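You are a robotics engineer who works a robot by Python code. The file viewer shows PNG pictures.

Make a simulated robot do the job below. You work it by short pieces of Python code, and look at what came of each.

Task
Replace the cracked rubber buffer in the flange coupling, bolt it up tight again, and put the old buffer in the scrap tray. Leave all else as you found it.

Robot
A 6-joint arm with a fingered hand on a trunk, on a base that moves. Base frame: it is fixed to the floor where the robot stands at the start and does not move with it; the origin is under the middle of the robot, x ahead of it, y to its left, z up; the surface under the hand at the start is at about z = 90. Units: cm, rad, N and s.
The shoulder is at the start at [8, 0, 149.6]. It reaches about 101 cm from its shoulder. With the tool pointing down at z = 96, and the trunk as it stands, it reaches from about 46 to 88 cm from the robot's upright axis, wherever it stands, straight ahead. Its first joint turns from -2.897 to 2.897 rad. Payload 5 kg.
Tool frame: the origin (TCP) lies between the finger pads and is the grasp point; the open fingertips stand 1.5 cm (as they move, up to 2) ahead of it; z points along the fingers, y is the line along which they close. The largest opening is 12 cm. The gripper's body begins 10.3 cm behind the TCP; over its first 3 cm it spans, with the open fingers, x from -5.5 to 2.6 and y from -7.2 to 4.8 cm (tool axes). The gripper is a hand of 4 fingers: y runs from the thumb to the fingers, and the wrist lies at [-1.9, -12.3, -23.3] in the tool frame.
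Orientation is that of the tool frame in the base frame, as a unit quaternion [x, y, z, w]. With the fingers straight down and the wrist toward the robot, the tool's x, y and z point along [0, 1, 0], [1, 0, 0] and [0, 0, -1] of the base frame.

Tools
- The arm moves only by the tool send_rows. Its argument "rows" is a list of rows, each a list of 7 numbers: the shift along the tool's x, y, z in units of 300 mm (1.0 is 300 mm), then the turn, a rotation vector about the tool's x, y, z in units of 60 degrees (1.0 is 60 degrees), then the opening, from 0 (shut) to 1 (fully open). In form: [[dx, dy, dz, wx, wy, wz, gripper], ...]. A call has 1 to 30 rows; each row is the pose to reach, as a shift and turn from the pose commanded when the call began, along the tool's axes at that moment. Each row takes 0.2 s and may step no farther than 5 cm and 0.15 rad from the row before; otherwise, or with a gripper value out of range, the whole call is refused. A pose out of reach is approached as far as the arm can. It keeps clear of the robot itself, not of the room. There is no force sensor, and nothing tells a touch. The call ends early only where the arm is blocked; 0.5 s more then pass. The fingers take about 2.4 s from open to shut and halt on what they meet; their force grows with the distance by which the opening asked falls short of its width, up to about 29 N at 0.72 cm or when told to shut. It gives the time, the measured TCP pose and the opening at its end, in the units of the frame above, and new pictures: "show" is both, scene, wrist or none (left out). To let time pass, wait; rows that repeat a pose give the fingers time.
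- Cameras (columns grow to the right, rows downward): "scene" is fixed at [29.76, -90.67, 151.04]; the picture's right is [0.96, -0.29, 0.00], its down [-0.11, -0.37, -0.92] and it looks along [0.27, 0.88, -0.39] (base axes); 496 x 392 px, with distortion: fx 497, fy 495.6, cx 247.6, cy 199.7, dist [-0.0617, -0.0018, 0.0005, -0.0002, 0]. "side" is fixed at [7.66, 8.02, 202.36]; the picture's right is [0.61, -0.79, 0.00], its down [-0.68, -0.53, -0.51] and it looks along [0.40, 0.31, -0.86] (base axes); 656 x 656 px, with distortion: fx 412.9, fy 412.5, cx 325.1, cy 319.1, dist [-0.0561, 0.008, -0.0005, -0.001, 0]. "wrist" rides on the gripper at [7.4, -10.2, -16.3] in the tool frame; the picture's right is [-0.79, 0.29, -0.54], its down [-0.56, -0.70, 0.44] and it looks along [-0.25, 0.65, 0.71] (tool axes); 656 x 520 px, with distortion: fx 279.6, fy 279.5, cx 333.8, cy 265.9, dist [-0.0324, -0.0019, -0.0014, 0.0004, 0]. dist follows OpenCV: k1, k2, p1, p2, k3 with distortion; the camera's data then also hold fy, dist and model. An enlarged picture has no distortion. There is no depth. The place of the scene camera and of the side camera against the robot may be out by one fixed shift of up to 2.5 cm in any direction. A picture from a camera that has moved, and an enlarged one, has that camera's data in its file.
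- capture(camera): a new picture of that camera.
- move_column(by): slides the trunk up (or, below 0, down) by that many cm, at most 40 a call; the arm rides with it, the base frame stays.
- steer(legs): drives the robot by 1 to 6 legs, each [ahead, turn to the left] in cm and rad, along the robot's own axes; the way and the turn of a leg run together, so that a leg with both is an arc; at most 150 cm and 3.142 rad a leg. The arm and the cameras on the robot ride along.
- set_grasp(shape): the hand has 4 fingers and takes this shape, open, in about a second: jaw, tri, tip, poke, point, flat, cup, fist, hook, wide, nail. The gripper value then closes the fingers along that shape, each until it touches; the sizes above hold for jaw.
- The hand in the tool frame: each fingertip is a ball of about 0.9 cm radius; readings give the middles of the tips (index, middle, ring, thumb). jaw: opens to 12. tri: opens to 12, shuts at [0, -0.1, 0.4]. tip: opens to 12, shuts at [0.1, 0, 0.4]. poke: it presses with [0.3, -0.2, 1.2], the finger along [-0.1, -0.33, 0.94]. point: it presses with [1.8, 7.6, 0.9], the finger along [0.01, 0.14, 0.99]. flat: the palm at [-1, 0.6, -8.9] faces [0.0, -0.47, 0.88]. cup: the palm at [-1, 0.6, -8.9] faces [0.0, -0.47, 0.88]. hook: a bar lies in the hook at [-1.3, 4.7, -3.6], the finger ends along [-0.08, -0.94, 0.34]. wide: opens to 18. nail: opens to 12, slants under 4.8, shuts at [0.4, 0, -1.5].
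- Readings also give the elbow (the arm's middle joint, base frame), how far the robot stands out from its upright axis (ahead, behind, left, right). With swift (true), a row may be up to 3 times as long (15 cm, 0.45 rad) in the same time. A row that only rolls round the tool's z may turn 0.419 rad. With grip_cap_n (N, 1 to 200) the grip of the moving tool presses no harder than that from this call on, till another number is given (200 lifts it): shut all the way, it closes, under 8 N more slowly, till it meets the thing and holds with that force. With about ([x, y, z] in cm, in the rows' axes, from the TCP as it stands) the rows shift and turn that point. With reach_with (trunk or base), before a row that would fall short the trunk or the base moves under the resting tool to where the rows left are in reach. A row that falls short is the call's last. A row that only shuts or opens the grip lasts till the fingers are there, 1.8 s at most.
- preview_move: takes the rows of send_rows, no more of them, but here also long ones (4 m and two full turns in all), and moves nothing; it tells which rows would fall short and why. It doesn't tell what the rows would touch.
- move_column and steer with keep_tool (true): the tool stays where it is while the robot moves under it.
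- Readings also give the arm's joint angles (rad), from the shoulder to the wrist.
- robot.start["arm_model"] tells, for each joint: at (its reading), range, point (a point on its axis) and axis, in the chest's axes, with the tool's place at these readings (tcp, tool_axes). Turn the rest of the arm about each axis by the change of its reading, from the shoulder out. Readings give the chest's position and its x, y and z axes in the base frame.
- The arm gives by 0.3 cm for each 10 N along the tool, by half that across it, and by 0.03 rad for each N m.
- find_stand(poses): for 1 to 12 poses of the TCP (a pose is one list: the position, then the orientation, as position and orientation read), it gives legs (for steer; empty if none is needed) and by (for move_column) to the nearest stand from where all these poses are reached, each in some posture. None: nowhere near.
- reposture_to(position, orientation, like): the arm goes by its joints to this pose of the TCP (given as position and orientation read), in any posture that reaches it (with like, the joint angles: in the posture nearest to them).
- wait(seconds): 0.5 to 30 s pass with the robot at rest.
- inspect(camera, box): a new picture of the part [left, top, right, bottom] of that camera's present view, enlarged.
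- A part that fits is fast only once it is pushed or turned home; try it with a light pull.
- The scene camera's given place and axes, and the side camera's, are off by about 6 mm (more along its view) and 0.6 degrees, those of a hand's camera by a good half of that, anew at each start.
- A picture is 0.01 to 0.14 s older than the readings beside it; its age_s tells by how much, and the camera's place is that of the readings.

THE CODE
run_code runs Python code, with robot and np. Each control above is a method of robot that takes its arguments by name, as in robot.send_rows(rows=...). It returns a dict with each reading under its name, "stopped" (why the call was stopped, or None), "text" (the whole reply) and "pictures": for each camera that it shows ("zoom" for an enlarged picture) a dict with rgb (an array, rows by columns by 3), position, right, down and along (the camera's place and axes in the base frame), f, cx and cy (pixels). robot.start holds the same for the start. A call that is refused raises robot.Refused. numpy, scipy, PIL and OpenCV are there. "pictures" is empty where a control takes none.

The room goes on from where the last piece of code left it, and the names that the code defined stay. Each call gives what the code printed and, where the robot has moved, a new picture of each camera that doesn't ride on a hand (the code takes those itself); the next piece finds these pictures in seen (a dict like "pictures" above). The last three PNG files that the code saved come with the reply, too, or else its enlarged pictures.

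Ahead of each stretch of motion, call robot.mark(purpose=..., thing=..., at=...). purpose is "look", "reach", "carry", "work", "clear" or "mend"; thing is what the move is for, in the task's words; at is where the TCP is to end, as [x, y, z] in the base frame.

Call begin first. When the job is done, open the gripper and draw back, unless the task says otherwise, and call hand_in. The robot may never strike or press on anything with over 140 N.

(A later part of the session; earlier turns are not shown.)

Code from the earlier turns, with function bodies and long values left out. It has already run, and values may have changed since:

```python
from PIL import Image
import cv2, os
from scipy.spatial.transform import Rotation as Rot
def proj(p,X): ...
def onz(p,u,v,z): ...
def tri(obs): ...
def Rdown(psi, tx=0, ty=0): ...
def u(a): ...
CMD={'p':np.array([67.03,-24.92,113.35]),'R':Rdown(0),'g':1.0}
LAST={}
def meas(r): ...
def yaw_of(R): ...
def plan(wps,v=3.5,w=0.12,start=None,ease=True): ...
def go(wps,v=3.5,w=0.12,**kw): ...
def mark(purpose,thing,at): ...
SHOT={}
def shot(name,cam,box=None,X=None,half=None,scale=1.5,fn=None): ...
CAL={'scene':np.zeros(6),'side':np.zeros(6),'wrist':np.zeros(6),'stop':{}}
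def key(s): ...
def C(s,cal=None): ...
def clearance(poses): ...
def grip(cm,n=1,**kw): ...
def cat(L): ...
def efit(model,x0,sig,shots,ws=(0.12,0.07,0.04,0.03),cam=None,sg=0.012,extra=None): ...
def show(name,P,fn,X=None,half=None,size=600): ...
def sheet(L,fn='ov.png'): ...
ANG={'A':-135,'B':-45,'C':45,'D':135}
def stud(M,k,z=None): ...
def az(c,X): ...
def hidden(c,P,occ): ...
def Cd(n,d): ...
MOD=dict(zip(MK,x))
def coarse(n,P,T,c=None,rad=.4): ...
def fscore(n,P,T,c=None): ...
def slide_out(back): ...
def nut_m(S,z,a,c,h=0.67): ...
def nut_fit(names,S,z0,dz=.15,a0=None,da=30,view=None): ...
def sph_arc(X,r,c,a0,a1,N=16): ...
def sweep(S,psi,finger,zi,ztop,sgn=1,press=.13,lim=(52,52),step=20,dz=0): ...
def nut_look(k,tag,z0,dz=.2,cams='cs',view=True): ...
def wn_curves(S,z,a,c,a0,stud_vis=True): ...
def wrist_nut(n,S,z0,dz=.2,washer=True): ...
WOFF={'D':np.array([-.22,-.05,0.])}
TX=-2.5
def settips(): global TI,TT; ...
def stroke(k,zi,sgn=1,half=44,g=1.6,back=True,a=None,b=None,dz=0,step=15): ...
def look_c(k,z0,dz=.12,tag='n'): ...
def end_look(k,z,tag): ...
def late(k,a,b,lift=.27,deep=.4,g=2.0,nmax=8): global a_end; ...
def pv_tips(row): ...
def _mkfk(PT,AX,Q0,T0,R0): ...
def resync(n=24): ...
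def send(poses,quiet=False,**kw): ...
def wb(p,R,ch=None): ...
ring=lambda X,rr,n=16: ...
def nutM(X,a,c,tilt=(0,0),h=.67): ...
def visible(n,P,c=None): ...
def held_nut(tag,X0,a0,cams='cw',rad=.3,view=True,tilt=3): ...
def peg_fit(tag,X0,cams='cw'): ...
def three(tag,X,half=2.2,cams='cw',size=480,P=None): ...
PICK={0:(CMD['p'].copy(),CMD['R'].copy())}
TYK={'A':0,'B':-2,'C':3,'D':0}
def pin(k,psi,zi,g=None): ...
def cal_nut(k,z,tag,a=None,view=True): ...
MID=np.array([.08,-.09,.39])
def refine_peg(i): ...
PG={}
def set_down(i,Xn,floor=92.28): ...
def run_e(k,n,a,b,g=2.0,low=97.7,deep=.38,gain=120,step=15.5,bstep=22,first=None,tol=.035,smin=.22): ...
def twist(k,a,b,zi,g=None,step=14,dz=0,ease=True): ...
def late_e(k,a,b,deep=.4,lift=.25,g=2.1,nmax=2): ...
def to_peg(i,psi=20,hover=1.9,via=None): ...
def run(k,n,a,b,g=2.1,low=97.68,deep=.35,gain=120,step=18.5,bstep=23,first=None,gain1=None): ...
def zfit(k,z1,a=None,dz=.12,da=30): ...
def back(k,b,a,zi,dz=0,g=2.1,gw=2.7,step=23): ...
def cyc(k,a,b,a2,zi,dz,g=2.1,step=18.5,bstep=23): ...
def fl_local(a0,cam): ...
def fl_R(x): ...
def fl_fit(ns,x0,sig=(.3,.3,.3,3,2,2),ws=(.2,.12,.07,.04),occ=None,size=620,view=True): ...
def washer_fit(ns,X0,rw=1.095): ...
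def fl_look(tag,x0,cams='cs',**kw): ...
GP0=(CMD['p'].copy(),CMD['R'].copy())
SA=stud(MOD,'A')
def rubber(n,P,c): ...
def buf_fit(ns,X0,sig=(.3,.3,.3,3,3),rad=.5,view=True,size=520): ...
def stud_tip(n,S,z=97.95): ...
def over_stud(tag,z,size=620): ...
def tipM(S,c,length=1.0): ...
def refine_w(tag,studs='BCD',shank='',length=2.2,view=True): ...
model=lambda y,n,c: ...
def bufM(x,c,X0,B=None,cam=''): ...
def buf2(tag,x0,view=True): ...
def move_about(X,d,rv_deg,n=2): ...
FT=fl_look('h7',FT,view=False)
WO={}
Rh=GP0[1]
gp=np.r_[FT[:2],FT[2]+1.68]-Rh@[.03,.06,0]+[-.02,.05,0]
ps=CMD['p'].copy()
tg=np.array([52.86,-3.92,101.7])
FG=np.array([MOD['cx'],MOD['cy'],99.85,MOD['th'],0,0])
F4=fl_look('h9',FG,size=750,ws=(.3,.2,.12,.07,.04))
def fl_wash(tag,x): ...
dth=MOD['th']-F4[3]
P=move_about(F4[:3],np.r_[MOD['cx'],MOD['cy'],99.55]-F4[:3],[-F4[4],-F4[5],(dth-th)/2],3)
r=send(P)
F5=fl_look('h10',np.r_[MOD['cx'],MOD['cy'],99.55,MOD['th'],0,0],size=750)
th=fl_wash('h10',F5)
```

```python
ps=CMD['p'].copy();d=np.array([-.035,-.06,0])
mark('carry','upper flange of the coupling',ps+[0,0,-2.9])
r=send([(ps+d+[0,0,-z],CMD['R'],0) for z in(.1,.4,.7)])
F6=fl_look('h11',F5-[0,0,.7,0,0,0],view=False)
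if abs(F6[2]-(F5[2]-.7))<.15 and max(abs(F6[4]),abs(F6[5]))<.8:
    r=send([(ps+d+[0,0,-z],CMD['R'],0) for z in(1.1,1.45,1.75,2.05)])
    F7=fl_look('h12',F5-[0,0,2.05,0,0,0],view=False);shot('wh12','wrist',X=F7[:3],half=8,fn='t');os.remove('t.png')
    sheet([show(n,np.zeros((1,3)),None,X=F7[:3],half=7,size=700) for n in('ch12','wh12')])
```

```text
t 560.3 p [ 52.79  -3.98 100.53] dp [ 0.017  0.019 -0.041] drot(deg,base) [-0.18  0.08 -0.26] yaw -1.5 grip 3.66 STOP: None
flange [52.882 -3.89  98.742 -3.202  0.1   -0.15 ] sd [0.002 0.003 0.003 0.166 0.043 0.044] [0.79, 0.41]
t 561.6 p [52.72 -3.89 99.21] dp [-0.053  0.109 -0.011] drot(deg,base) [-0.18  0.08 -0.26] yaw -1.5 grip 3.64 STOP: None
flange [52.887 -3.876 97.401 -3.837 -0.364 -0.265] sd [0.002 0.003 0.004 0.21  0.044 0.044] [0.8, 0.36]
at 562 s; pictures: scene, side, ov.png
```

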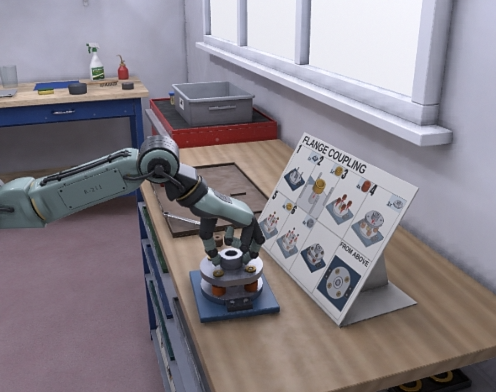

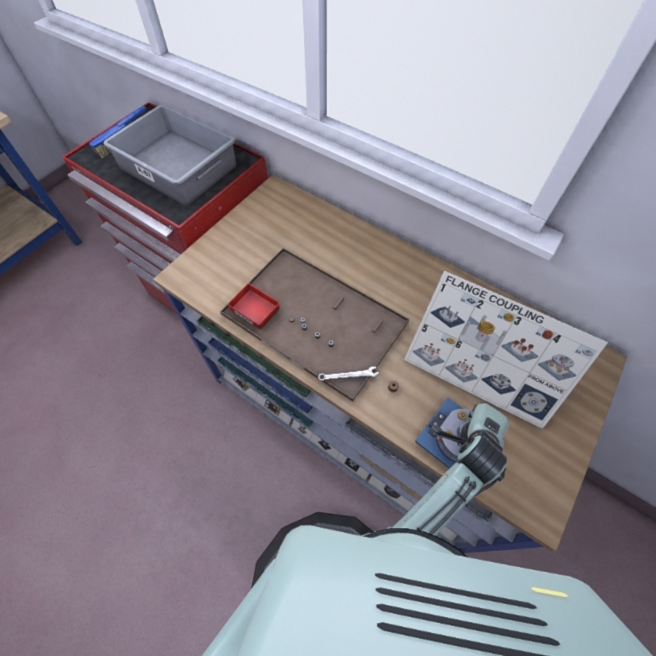

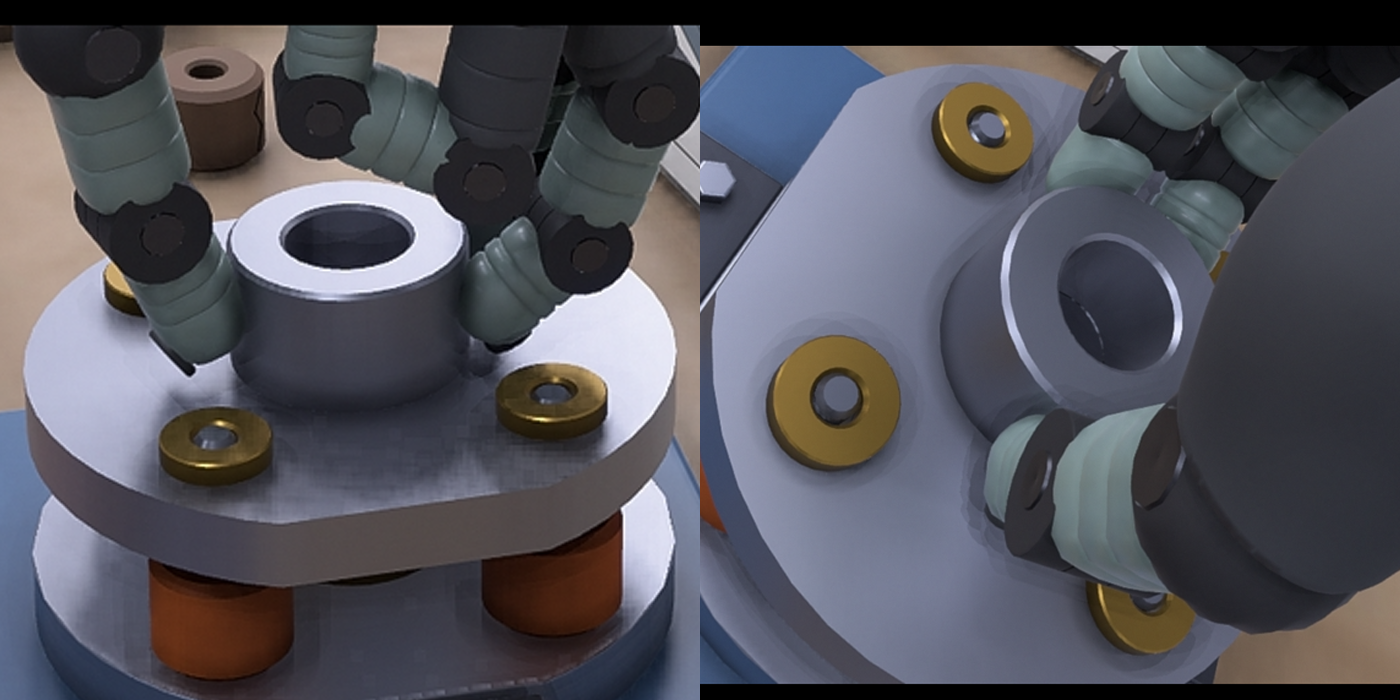

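```python
ps=CMD['p'].copy();d=np.array([.01,-.02,0])
mark('carry','upper flange of the coupling',ps+[0,0,-.85])
r=send([(ps+d+[0,0,-z],CMD['R'],0) for z in(.35,.65,.85)])
F8=fl_look('h13',np.r_[F7[:2],96.7,F7[3],0,0],view=False)
if F8[2]<96.78:
    mark('clear','upper flange of the coupling',CMD['p']);r=grip(6.0)
    F8=fl_look('h14',F8,size=700)
for i in range(3):
    shot('spk%d'%i,'side',X=PG[i]+[0,0,.6],half=2.5,fn='t')
os.remove('t.png')
```

```text
t 562.4 p [52.77 -3.99 98.5 ] dp [-0.013  0.029  0.129] drot(deg,base) [-0.18  0.08 -0.26] yaw -1.5 grip 3.64 STOP: None
flange [52.861 -3.874 96.694 -4.342  0.066  0.173] sd [0.002 0.003 0.004 0.168 0.045 0.042] [0.79, 0.41]
t 563.8 p [52.75 -4.04 98.27] dp [-0.033 -0.021 -0.101] drot(deg,base) [-0.18  0.07 -0.18] yaw -1.4 grip 6.01 STOP: None
  tips [1.15, 3.88, 0.51] [0.01, -4.1, 0.37]
flange [52.859 -3.877 96.691 -4.126 -0.026  0.159] sd [0.002 0.003 0.004 0.195 0.049 0.044] [0.73, 0.36]
at 564 s; pictures: scene, side, ov.png
```

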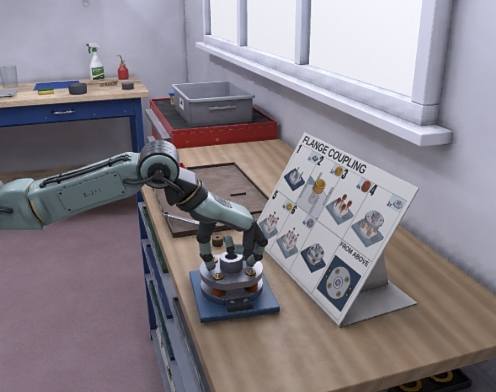

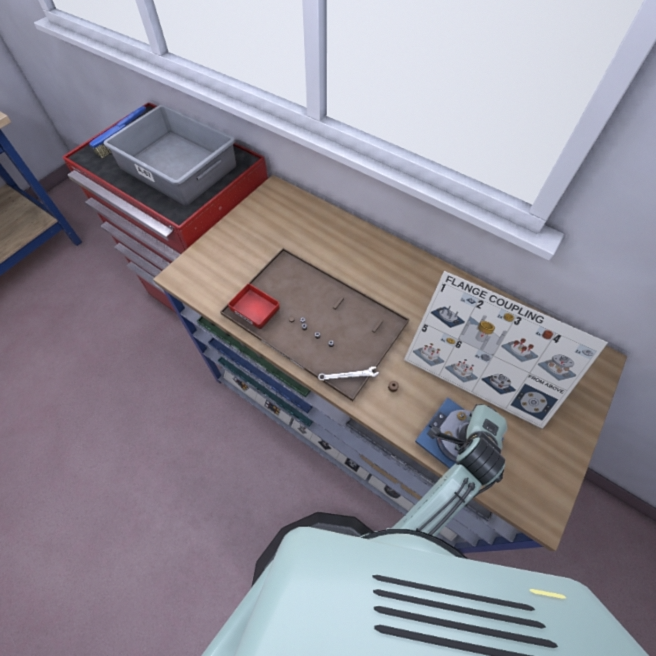

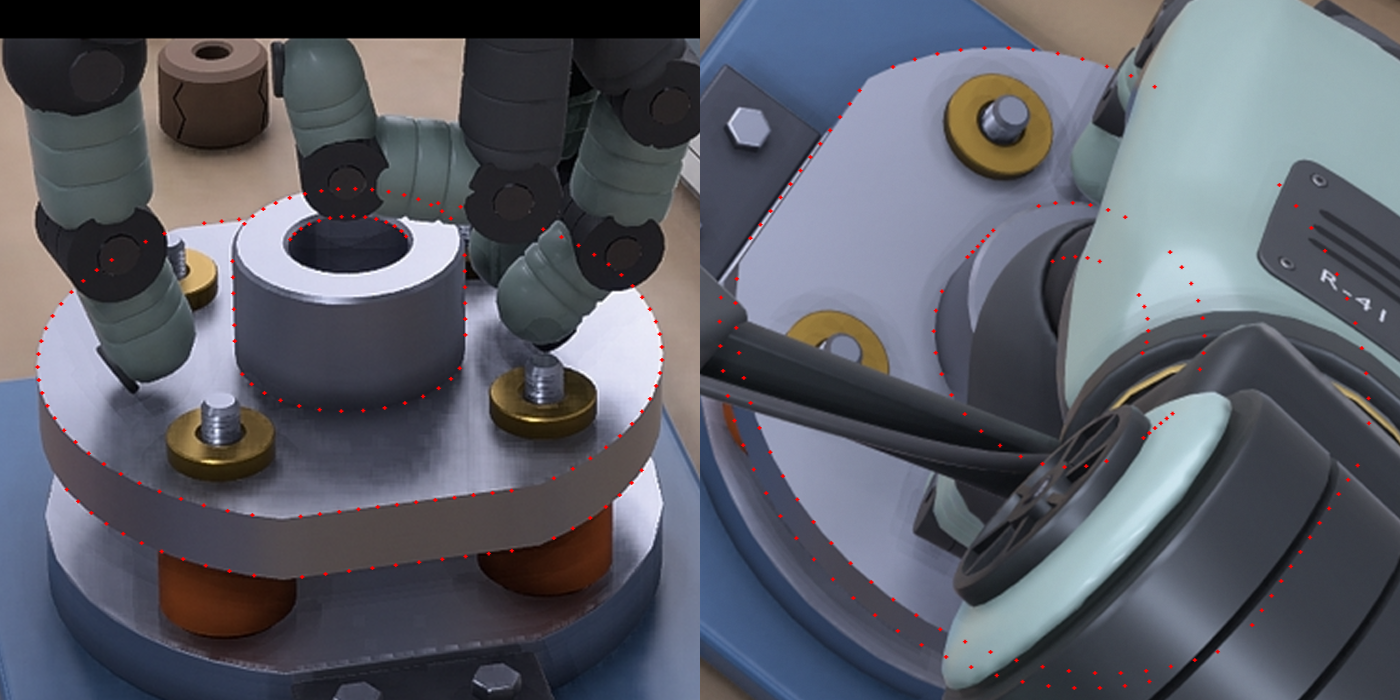

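```python
shot('brd','side',box=[400,265,612,432],fn='brd',scale=2.0)
def nut_xy(ns,X0,rad=.35):
    best=None;X0=np.array(X0,float)
    for a in np.arange(0,60,4.):
        obs=[];s=0
        for n in ns:
            c=C(n);P,T=nutM(X0,a,c);d,sc=coarse(n,P,T,c,rad=rad);obs.append((c,*proj(c,X0+d)[0]));s+=sc
        if best is None or s>best[0]: best=(s,a,obs)
    _,a,obs=best;X=tri(obs)[0] if len(ns)>1 else onz(*obs[0],X0[2])
    def model(x,n,c):
        P,T=nutM(X,a,c);Rt=Rot.from_euler('z',x[3],degrees=True).as_matrix();return (P-X)@Rt.T+x[:3],T@Rt.T
    x,sd=efit(model,np.r_[X,0],[.2,.2,.2 if len(ns)>1 else .001,5],ns,ws=(.06,.04,.03))
    return x[:3],(a+x[3])%60,[fscore(n,*model(x,n,C(n))) for n in ns],[show(n,model(x,n,C(n))[0],None,X=x[:3],half=1.5,size=330) for n in ns]
NP={};V=[]
for i in range(3):
    X,a,sc,v=nut_xy(['spk%d'%i],PG[i]+[0,0,.67]);NP[i]=(X,a);V+=v;print(i,X.round(3),round(a,1),sc,PICK[i][0].round(2),round(yaw_of(PICK[i][1]),1))
shot('spk3','side',X=np.array([56.9,53.3,91.4]),half=2.5,fn='t');os.remove('t.png')
X,a,sc,v=nut_xy(['spk3','cdrop'],[56.9,53.3,91.4],rad=.6);NP[3]=(X,a);V+=v;print(X,a,sc);sheet(V)
```

```text
0 [55.275 40.853 92.07 ] 51.6 [0.86] [55.46 40.74 92.3 ] 20.0
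1 [55.046 45.869 92.07 ] 50.0 [0.81] [55.15 45.83 92.35] 20.0
2 [54.981 50.849 92.07 ] 55.2 [0.85] [55.15 50.6  92.25] 25.0
[56.8   52.969 91.19 ] 35.20317784741067 [0.92, 0.89]
at 564 s; pictures: brd.png, ov.png
```

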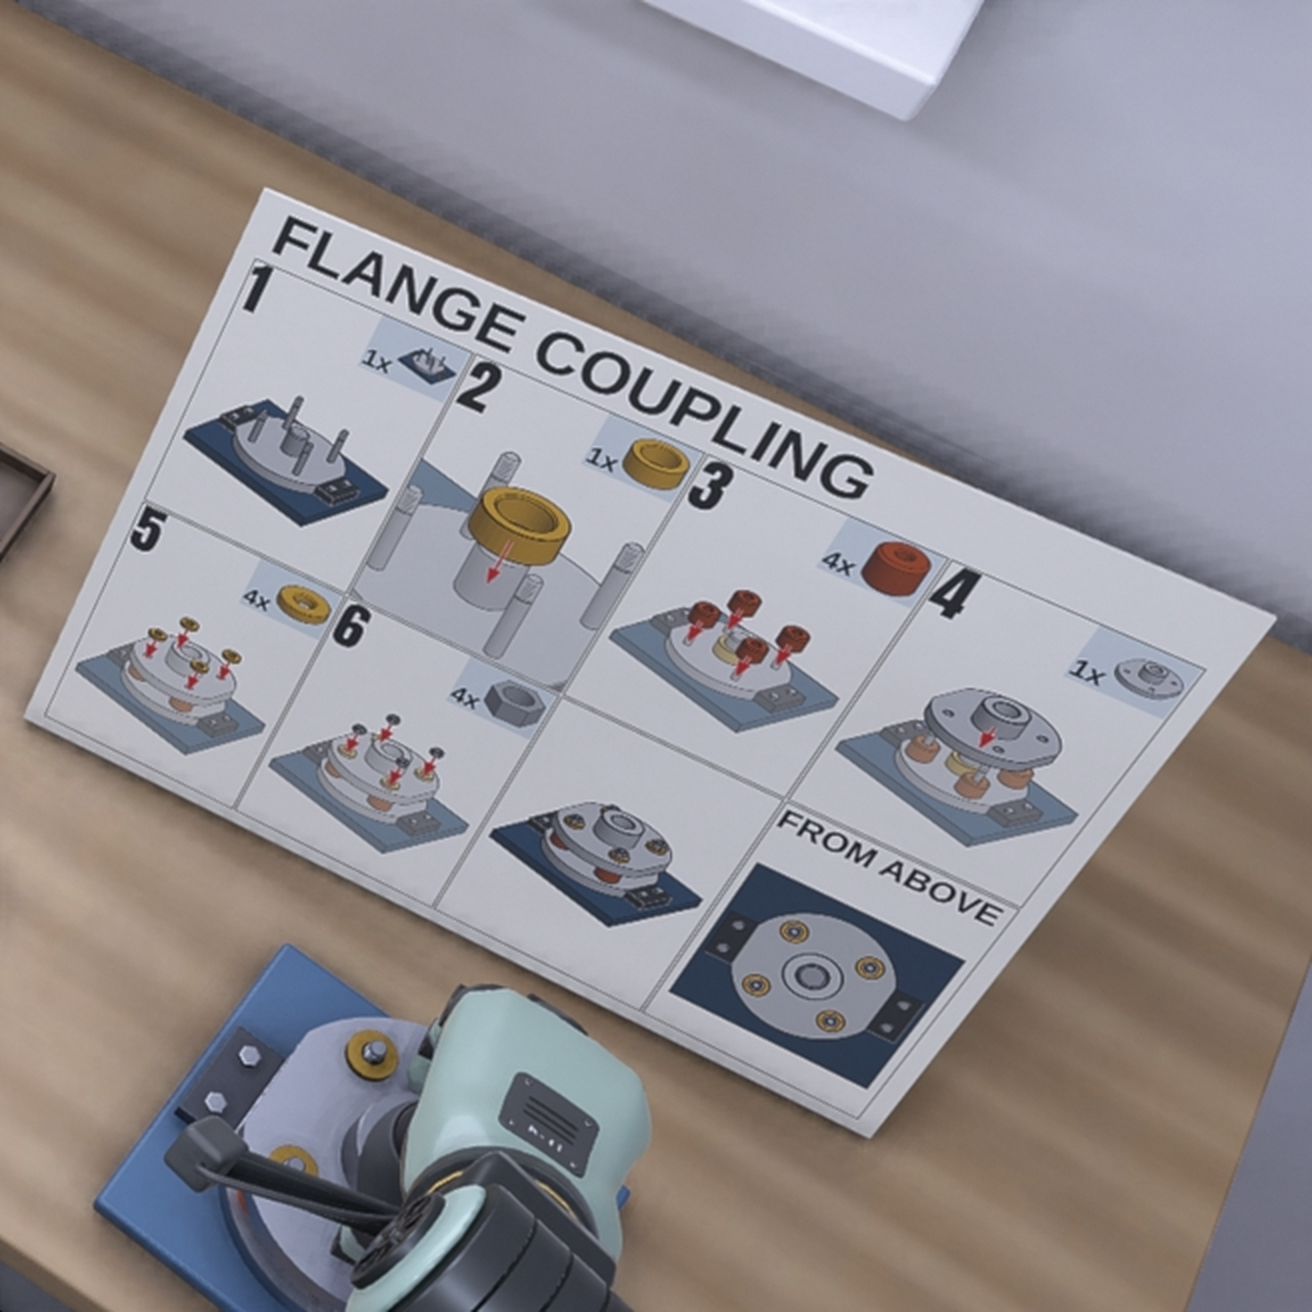

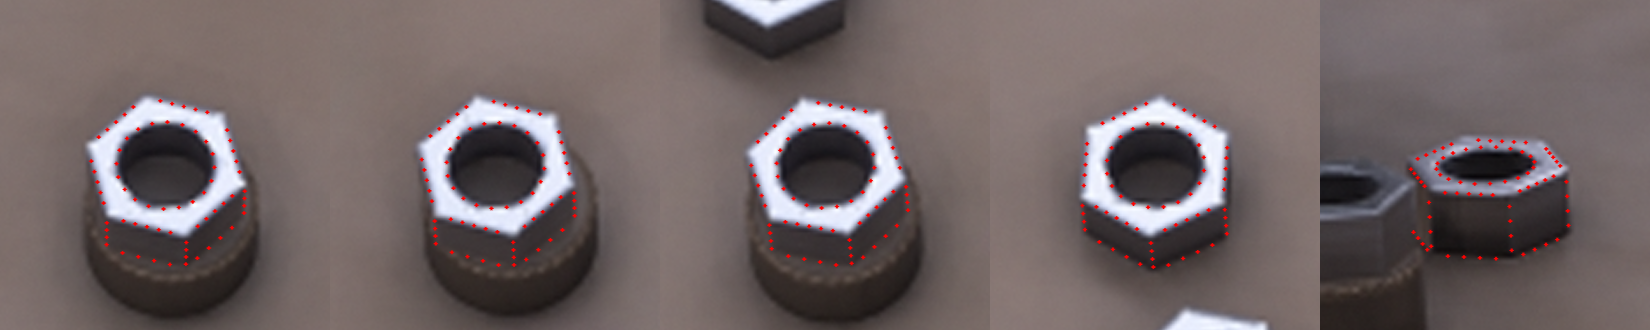

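```python
for i in(1,2):
    X,a,sc,v=nut_xy(['spk%d'%i,'cdrop'],NP[i][0],rad=.3);print(i,X.round(3),round(a,1),sc);NP[i]=(X,a)
ps=CMD['p'].copy()
mark('clear','upper flange of the coupling',ps+[0,2,4])
r=go([(ps+[0,0,2.4],None,7),(ps+[.2,2.5,4.2],Rdown(1,TX),9)],v=[1.3,2.2],quiet=True)
r=robot.set_grasp(shape='tip');LAST['r']=r;CMD['g']=1.
def to_nut_on_peg(i,zt=92.25,off=(.05,-.02)):
    X,a=NP[i];psi=a-30;Rp=Rdown(psi,TX);gp=np.r_[X[:2],zt]-Rp@np.r_[MID[:2],0]+np.r_[off,0]
    ps=CMD['p'].copy();y0=yaw_of(CMD['R']);f=lambda t:Rdown(y0+(psi-y0)*t,TX)
    return gp,Rp,f
gp,Rp,f=to_nut_on_peg(2)
P=plan([((53.6,12,102),f(.3),7),(gp+[0,-5,4.2],f(.93),2.6),(gp+[0,-.2,1.9],Rp,2.2),(gp,Rp,2.2)],v=[4,4.3,2.5,1],w=.14)
clearance(P);print(len(P),gp,PICK[2][0])
mark('reach','nut A of the flange coupling',gp)
r=send(P,grip_cap_n=5);print(r['fingertips'])
def at_peg(i,tag):
    X,a=NP[i];V=three(tag,X-[0,0,.3]);p,R=meas(LAST['r'])
    Y,an,tl,V2=held_nut(tag,X,a,view=False,tilt=.1);print('in tool',(R.T@(Y-p)).round(3),'want',MID[:2]);sheet(V+V2[1:]);return R.T@(Y-p)
at_peg(2,'k1')
```

```text
1 [55.08  45.894 91.999] 51.0 [0.82, 0.74]
2 [55.019 50.883 91.986] 55.2 [0.85, 0.68]
clear wrist/hand/cam [27.675  5.841 30.695] ik err 0.0 q end [-0.877  0.501  0.     0.974 -0.361 -0.867  0.586]
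19 [55.185 50.829 92.254] [55.151 50.601 92.25 ]
t 570.3 p [55.1  50.96 92.64] dp [-0.085  0.131  0.386] drot(deg,base) [ 0.33 -0.25  0.05] yaw 25.3 grip 2.3 STOP: None
[[0.13, 1.84, 0.45], [-1.12, -0.44, -5.59], [-3.27, -0.77, -6.56], [-0.02, -2.07, 0.27]]
nut top [55.014 50.83  92.025] ang 55.0 tilt [-0.  0.] sd [0.   0.   0.   0.48 0.1  0.1 ] [0.79, 0.66]
in tool [-0.083 -0.164  0.607] want [ 0.08 -0.09]
at 570 s; pictures: scene, side, ov.png
```

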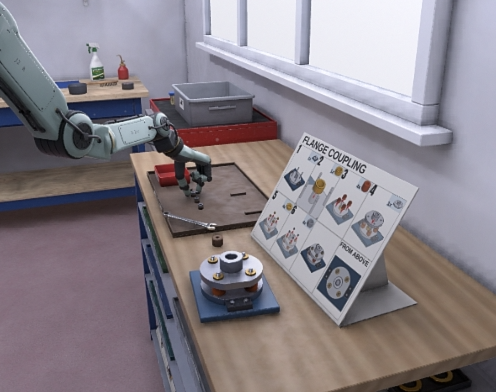

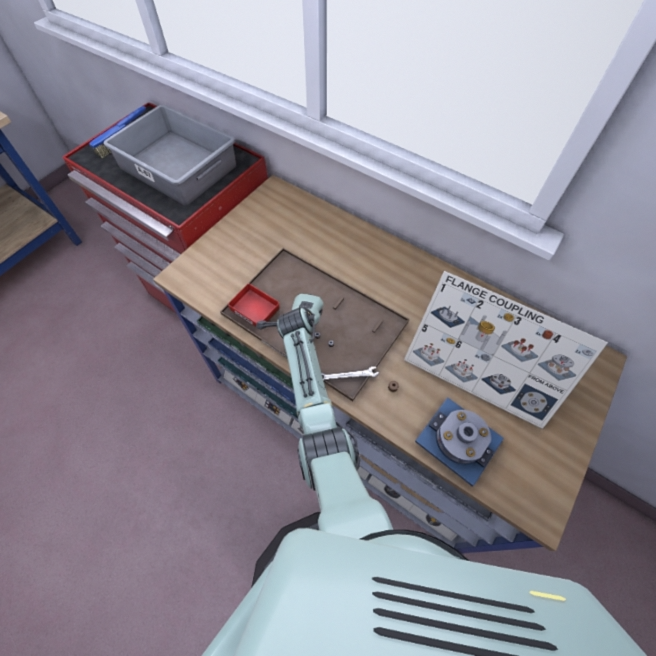

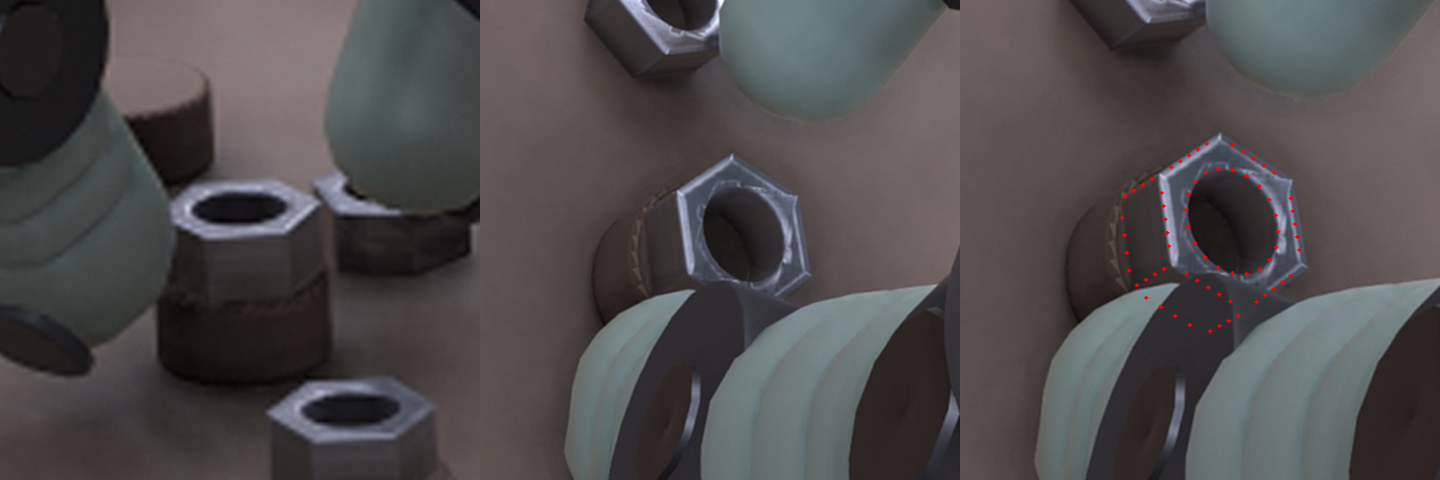

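```python
print(r['text']);r2=robot.capture(camera='scene');print(r2['text'])
shot('ck2','scene',X=NP[2][0]+[1,0,2],half=7,fn='ov',scale=2);shot('wk2','wrist',X=NP[2][0]+[1,1,0],half=5,fn='ov2',scale=1.3)
pc,Rc=resync()
```

```text
time_s: 570.3
position: [55.1, 50.96, 92.64]
orientation: [0.535, 0.844, 0.022, 0.012]
grip_width: 2.3
shape: tip
fingertips: [[0.13, 1.84, 0.45], [-1.12, -0.44, -5.59], [-3.27, -0.77, -6.56], [-0.02, -2.07, 0.27]]
joint angles: [-0.88, 0.497, 0.0, 0.986, -0.361, -0.867, 0.585]
elbow: [22.63, 17.79, 122.04]
joints allow a turn about the tool's z of: [0.698, -1.222]
trunk travel left (down, up): [-83.9, 0.1]
robot x, y, heading: [-0.51, 0.21, -0.007]
stands out: [60.9, 29.6, 55.3, 33.8]
chest position: [-0.04, -0.13, 155.97]
chest axes: [[1.0, -0.0001, 0.0006], [0.0001, 1.0, 0.0006], [-0.0006, -0.0006, 1.0]]
taken
cmd [55.151 50.827 92.218] rms 0.029 rot vs old CMD [-0.02 -0.01  0.02] tips [[0.1, 1.9, 0.51], [0.01, -2.1, 0.3]]
at 570 s; pictures: scene, side, ov.png, ov2.png
```

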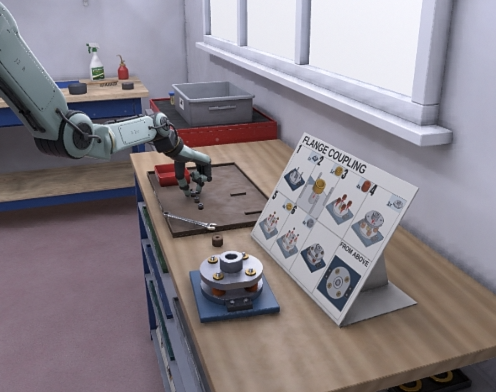

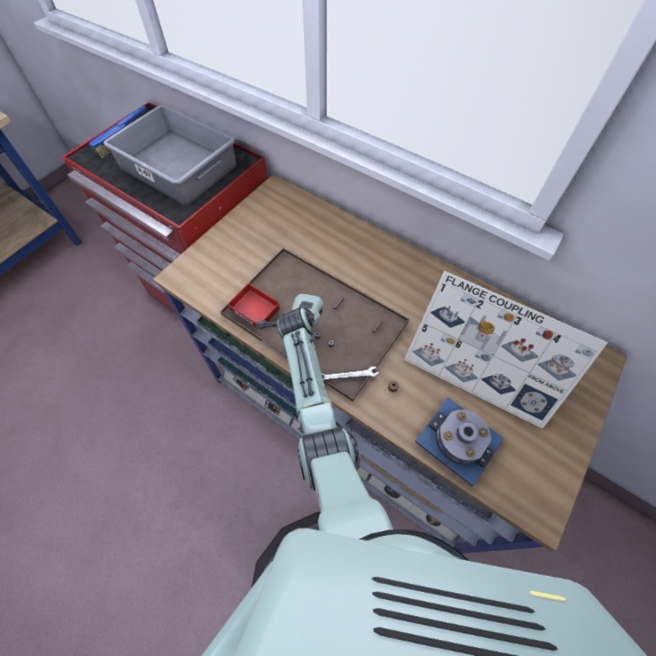

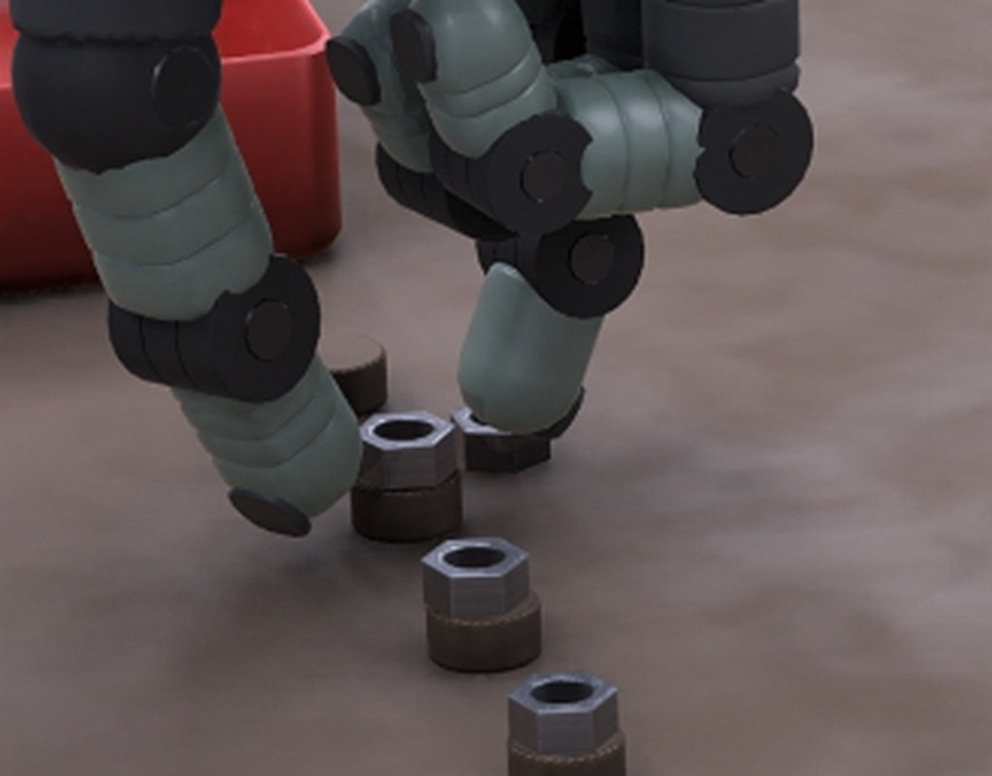

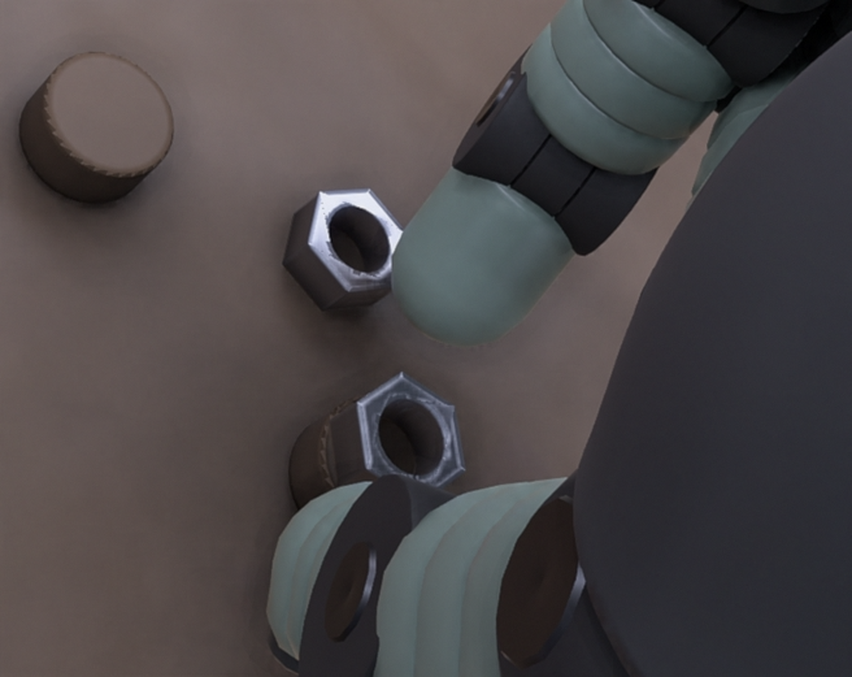

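```python
X,a=NP[2];Rp=Rdown(12,TX);gp=np.r_[55.02,50.85,92.2]-Rp@np.r_[MID[:2],0]+[.06,-.1,0]
mark('mend','nut A of the flange coupling',gp)
ps=CMD['p'].copy()
P=[(ps+[0,0,.5],CMD['R'],2.2/12),(gp+[0,0,.65],Rdown(19,TX),1.9/12),(gp+[0,0,.45],Rp,1.9/12),(gp+[0,0,.15],Rp,1.9/12),(gp,Rp,1.9/12)]
r=send(P);print(r['fingertips']);at_peg(2,'k2')
```

```text
t 571.6 p [55.15 50.7  92.36] dp [-0.035  0.01   0.156] drot(deg,base) [ 0.07 -0.1  -0.07] yaw 11.9 grip 1.98 STOP: None
[[0.22, 1.77, 0.5], [-1.12, -0.44, -5.59], [-3.46, -0.79, -6.64], [0.0, -1.83, 0.34]]
nut top [54.967 50.757 92.049] ang 58.1 tilt [-0.  0.] sd [0.   0.   0.   0.51 0.1  0.1 ] [0.67, 0.46]
in tool [ 0.093 -0.181  0.303] want [ 0.08 -0.09]
at 572 s; pictures: scene, side, ov.png
```

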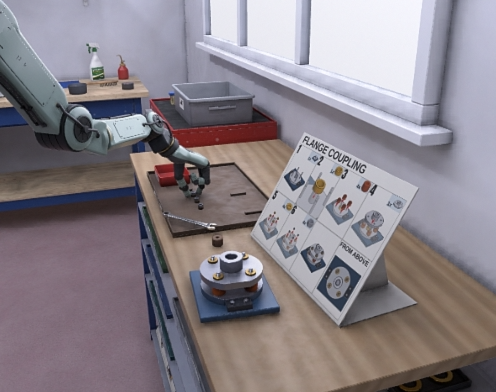

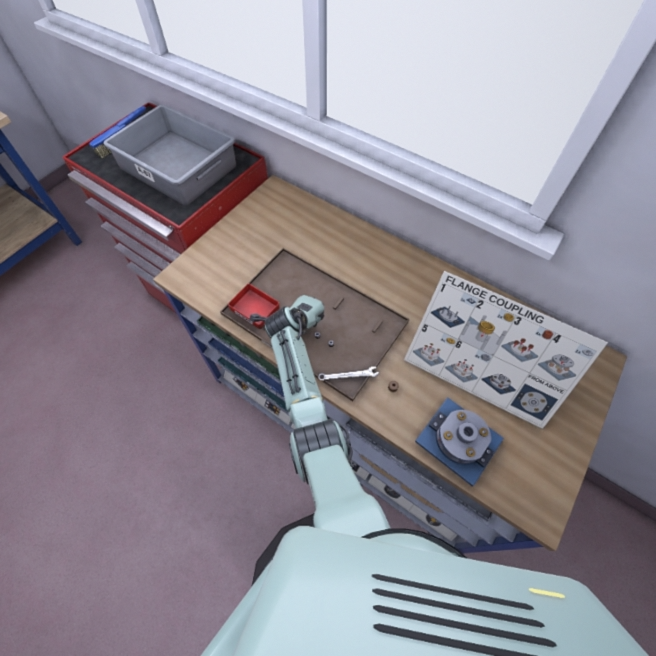

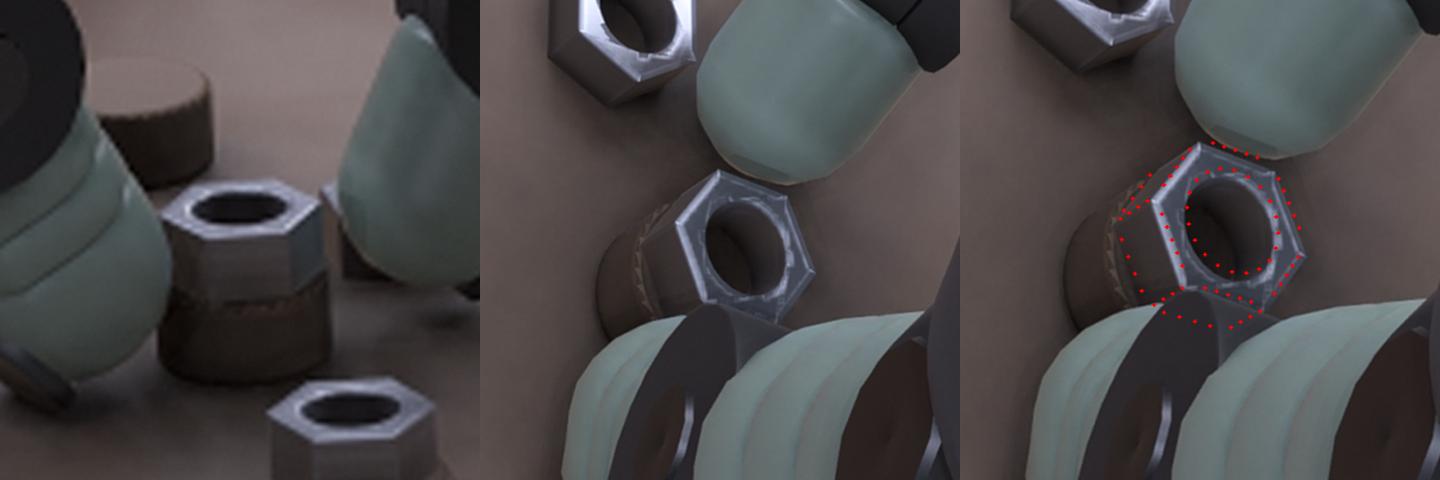

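```python
mark('reach','nut A of the flange coupling',CMD['p'])
r=grip(0,grip_cap_n=5);ps=CMD['p'].copy()
mark('carry','nut A of the flange coupling',ps+[0,0,1.2])
r=send([(ps+[0,0,z],CMD['R'],0) for z in(.15,.5,1.2)]);print(r['fingertips'])
three('k3',NP[2][0]+[0,0,.8]);p,R=meas(r)
Xn,an,tl,V=held_nut('k3',p+R@[.09,-.15,.3],45,view=False,tilt=6);print('in tool',(R.T@(Xn-p)).round(3));sheet(V)
```

```text
t 572.9 p [55.11 50.7  92.31] dp [-0.075  0.01   0.106] drot(deg,base) [ 0.07 -0.1  -0.07] yaw 11.9 grip 1.28 STOP: None
  tips [0.2, 1.23, 0.47] [-0.02, -1.57, 0.27]
t 573.9 p [55.13 50.81 93.34] dp [-0.055  0.12  -0.064] drot(deg,base) [ 0.16 -0.17 -0.07] yaw 11.9 grip 1.23 STOP: None
[[0.28, 1.2, 0.54], [-1.1, -0.26, -6.69], [-3.26, -0.52, -7.67], [-0.02, -1.51, 0.28]]
nut top [55.047 50.843 93.283] ang 48.0 tilt [-1.1  2.1] sd [0.   0.   0.   0.63 0.41 0.49] [0.54, 0.49]
in tool [ 0.049 -0.077  0.053]
at 574 s; pictures: scene, side, ov.png
```

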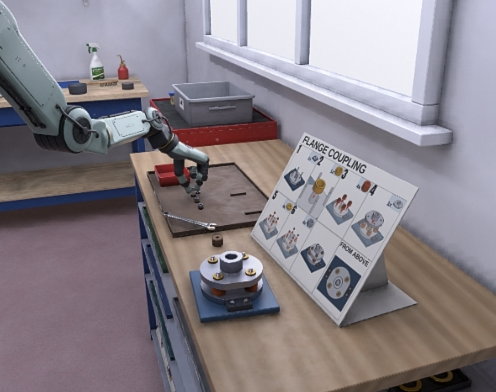

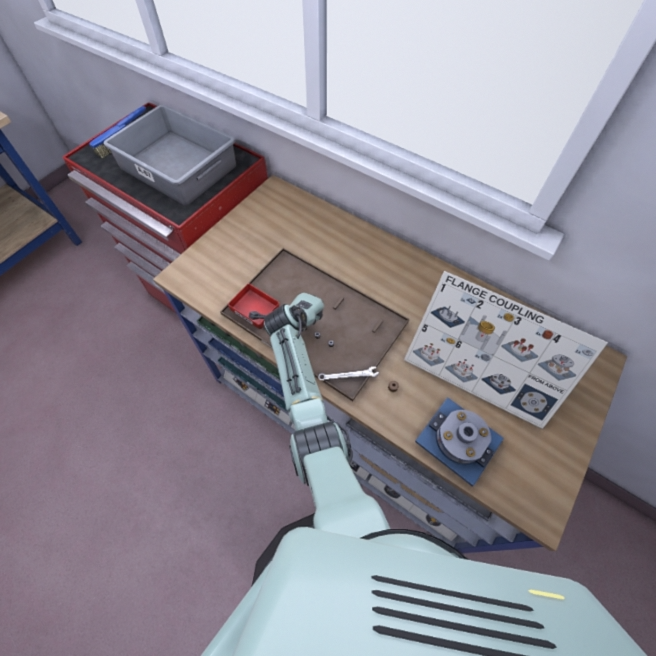

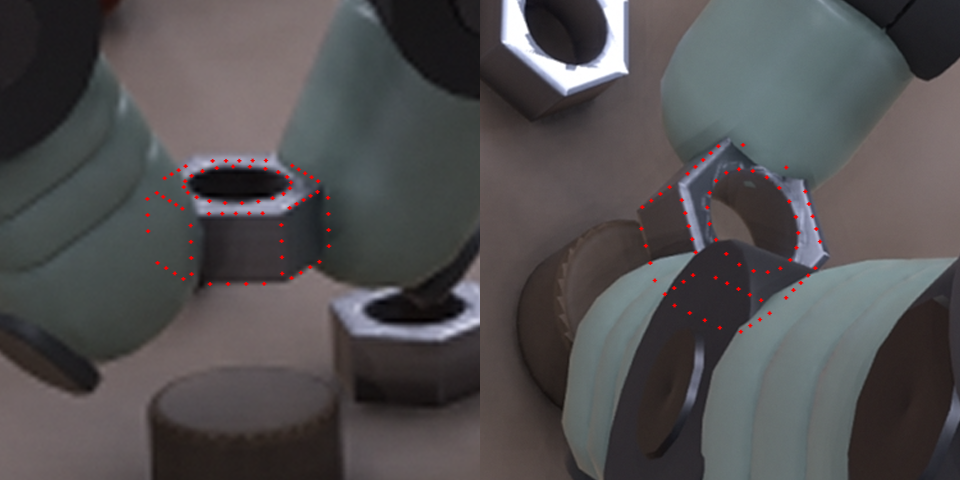

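```python
def to_stud(k,psi,nt,ztop=98.97,via=None,dxy=(0,0)):
    """nt: the nut's top in the tool frame"""
    S=stud(MOD,k);ps=CMD['p'].copy();R=Rdown(psi,TX,TYK[k]);tg=np.r_[S[:2],ztop]-R@nt-WOFF[k]+np.r_[dxy,0]
    y0=yaw_of(CMD['R']);f=lambda t:Rdown(y0+(psi-y0)*t,TX,TYK[k]*t)
    W=[(ps+[0,-4,3],f(.07),None),((tg[0]+(.15*(ps[0]-tg[0])),tg[1]+9,101.6),f(.8),None)]+(via or [(tg+[0,.9,2.2],f(.99),None)])+[(tg,R,None)]
    P=plan(W,v=[2.6,4.2]+[3]*(len(W)-3)+[.9],w=.14);clearance(P);return P
def flange_stop(tag):
    """pose of the wrist camera from the flange"""
    shot('wF'+tag,'wrist',X=F8[:3]+[0,0,.8],half=9,fn='t');os.remove('t.png');n='wF'+tag;s=SHOT[n];p,R=meas(s['r']);ky=key(s)
    x0=np.r_[(CMD['p']-p)*.4+[0,-.05,-.08],Rot.from_matrix(CMD['R']@R.T).as_rotvec()*.5];CAL['stop'][ky]=x0;c=C(n)
    P,T=fl_local(az(c,F8[:3])-F8[3],'');m=P[:,2]>-.1;W=P[m]@fl_R(F8).T+F8[:3];T=T[m]@fl_R(F8).T
    h=hidden(c,W,[(F8[:3],2.3,F8[2],F8[2]+2.57)])&(np.linalg.norm(W[:,:2]-F8[:2],axis=1)>2.6)
    L=[(W[~h],T[~h])]+[tipM(stud(MOD,k),c,.65) for k in BARE]
    W,T=cat(L);q=proj(c,W);Hh,Ww=np.array(s['rgb'].shape[:2])*s['scale'];ok=(q[:,0]>8)&(q[:,1]>8)&(q[:,0]<Ww-8)&(q[:,1]<Hh-8)
    ok&=~hand_mask(c,W,p,R)&visible(n,W,c)
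    W,T=W[ok],T[ok]
    x,sd=efit(lambda x,n,c:(W,T),x0,[.1]*3+[.003]*3,[n],ws=(.2,.12,.07,.04),cam=lambda x,n:Cd(n,x));CAL['stop'][ky]=x
    print('stop',x.round(3),'sd',sd.round(3),fscore(n,W,T),len(W),'real-cmd',(p+x[:3]-CMD['p']).round(3))
    return show(n,W,None,X=F8[:3],half=8,size=480)
def hand_mask(c,W,p,R):
    """points that the thumb and the palm hide from the wrist camera, tip shape"""
    q=proj(c,W)
    cam=c['position'];out=np.zeros(len(W),bool)
    for a,b,r_ in(((0,-1.5,.3),(0,-3.6,-3.6),1.25),((0,-3.6,-3.6),(0,-4.6,-9),1.7),((-1,-4,-8),(-1,2,-10),2.6),((.2,1.2,.5),(.6,5,-4),1.1),((.6,5,-4),(.6,3,-10),1.3),((-2,3,-4),(-2,1,-8),2.4)):
        for f in np.linspace(0,1,9):
            X=p+R@(np.array(a)+f*(np.array(b)-np.array(a)));v=W-cam;v=v/np.linalg.norm(v,axis=1)[:,None];t=v@(X-cam)
            out|=np.linalg.norm(cam+t[:,None]*v-X,axis=1)<r_
    return out
def nut_vs_stud(k,tag,X0,a0,cams='cw',rad=.3):
    S=stud(MOD,k);three(tag,np.r_[S[:2],98.4],cams=cams);v=flange_stop(tag)
    X,an,tl,V=held_nut(tag,X0,a0,cams=cams,view=False,tilt=5,rad=rad)
    bot=X+Rot.from_rotvec(np.radians([tl[0],tl[1],0])).apply([0,0,-.67]);print('nut foot - stud tip',(bot-S).round(3))
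    sheet(V+[v]);return X,an,tl,bot
BARE='ABCD';NT=R.T@(Xn-p)
P=to_stud('A',6.5,NT);print(len(P))
mark('carry','nut A of the flange coupling',P[-1][0]);r=send(P);print(r['fingertips'])
X,an,tl,bot=nut_vs_stud('A','m1',np.r_[SA[:2],98.97],42.5)
```

```text
clear wrist/hand/cam [29.507  6.8   31.634] ik err 0.0 q end [ 0.353 -0.173  0.     2.051  0.305 -1.257 -0.467]
20
t 578.4 p [49.47 -7.02 99.07] dp [0.053 0.011 0.043] drot(deg,base) [-0.07  0.14  0.15] yaw 6.6 grip 1.31 STOP: None
[[0.19, 1.22, 0.4], [-1.1, -0.26, -6.69], [-3.26, -0.52, -7.67], [0.1, -1.53, 0.33]]
stop [-0.038 -0.052 -0.176  0.005  0.001 -0.   ] sd [0.006 0.004 0.011 0.001 0.001 0.001] 0.83 160 real-cmd [ 0.015 -0.041 -0.133]
nut top [49.204 -6.909 99.084] ang 40.8 tilt [-0.9 -1. ] sd [0.   0.   0.   0.41 0.31 0.43] [0.7, 0.4]
nut foot - stud tip [-0.161  0.102  0.466]
at 578 s; pictures: scene, side, ov.png
```

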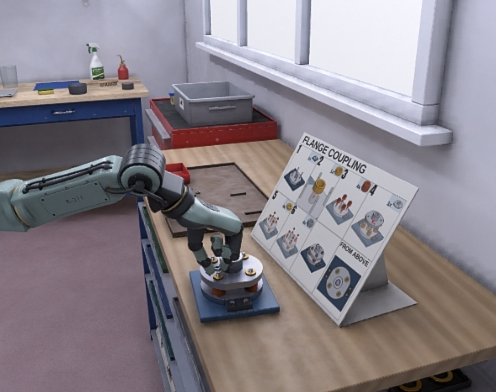

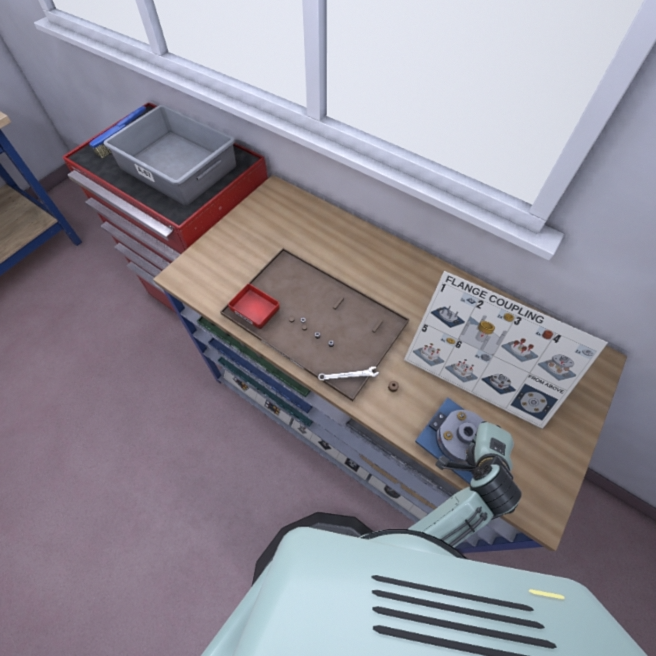

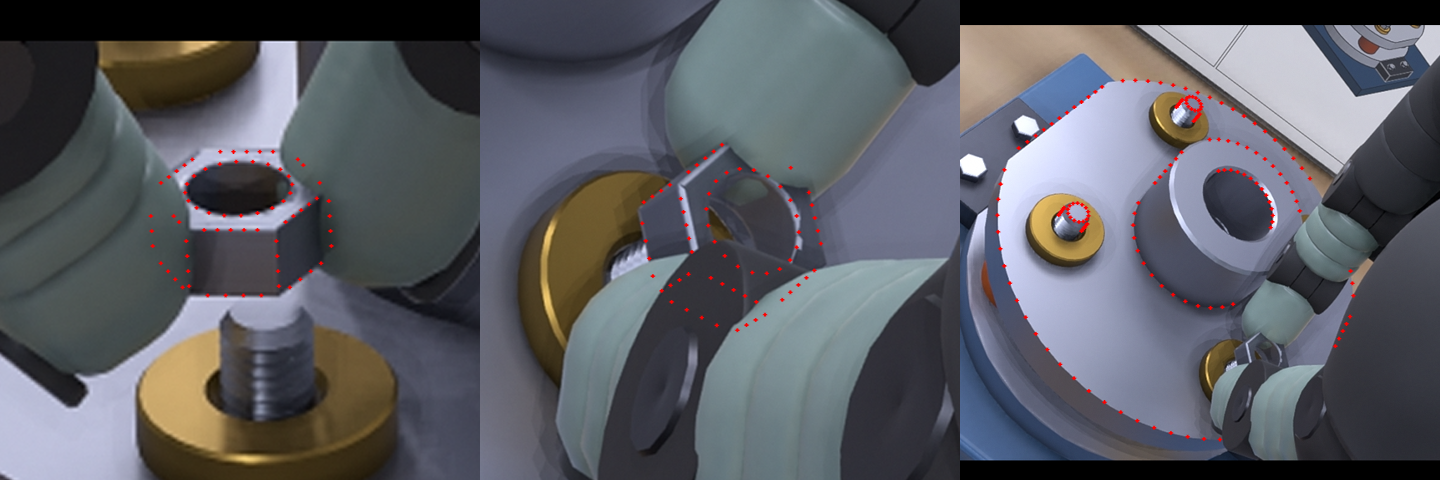

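```python
d=SA+[0,0,.08]-bot+[.02,0,0]
P=move_about(bot,d,[-tl[0]*.6,-tl[1]*.6,0],2)
mark('carry','nut A of the flange coupling',P[-1][0]);r=send(P)
X,an,tl,bot=nut_vs_stud('A','m2',np.r_[SA[:2],98.70],an,rad=.2)
```

```text
t 579.0 p [49.59 -7.11 98.61] dp [-0.015  0.028 -0.028] drot(deg,base) [-0.04 -0.2   0.16] yaw 6.6 grip 1.31 STOP: None
stop [-0.117  0.009 -0.072  0.005  0.002 -0.   ] sd [0.006 0.004 0.011 0.001 0.001 0.001] 0.81 160 real-cmd [-0.132  0.037 -0.1  ]
nut top [49.374 -7.071 98.662] ang 41.2 tilt [ 0.8 -1.4] sd [0.   0.   0.   0.47 0.41 0.47] [0.73, 0.45]
nut foot - stud tip [ 0.013 -0.041  0.043]
at 579 s; pictures: scene, side, ov.png
```

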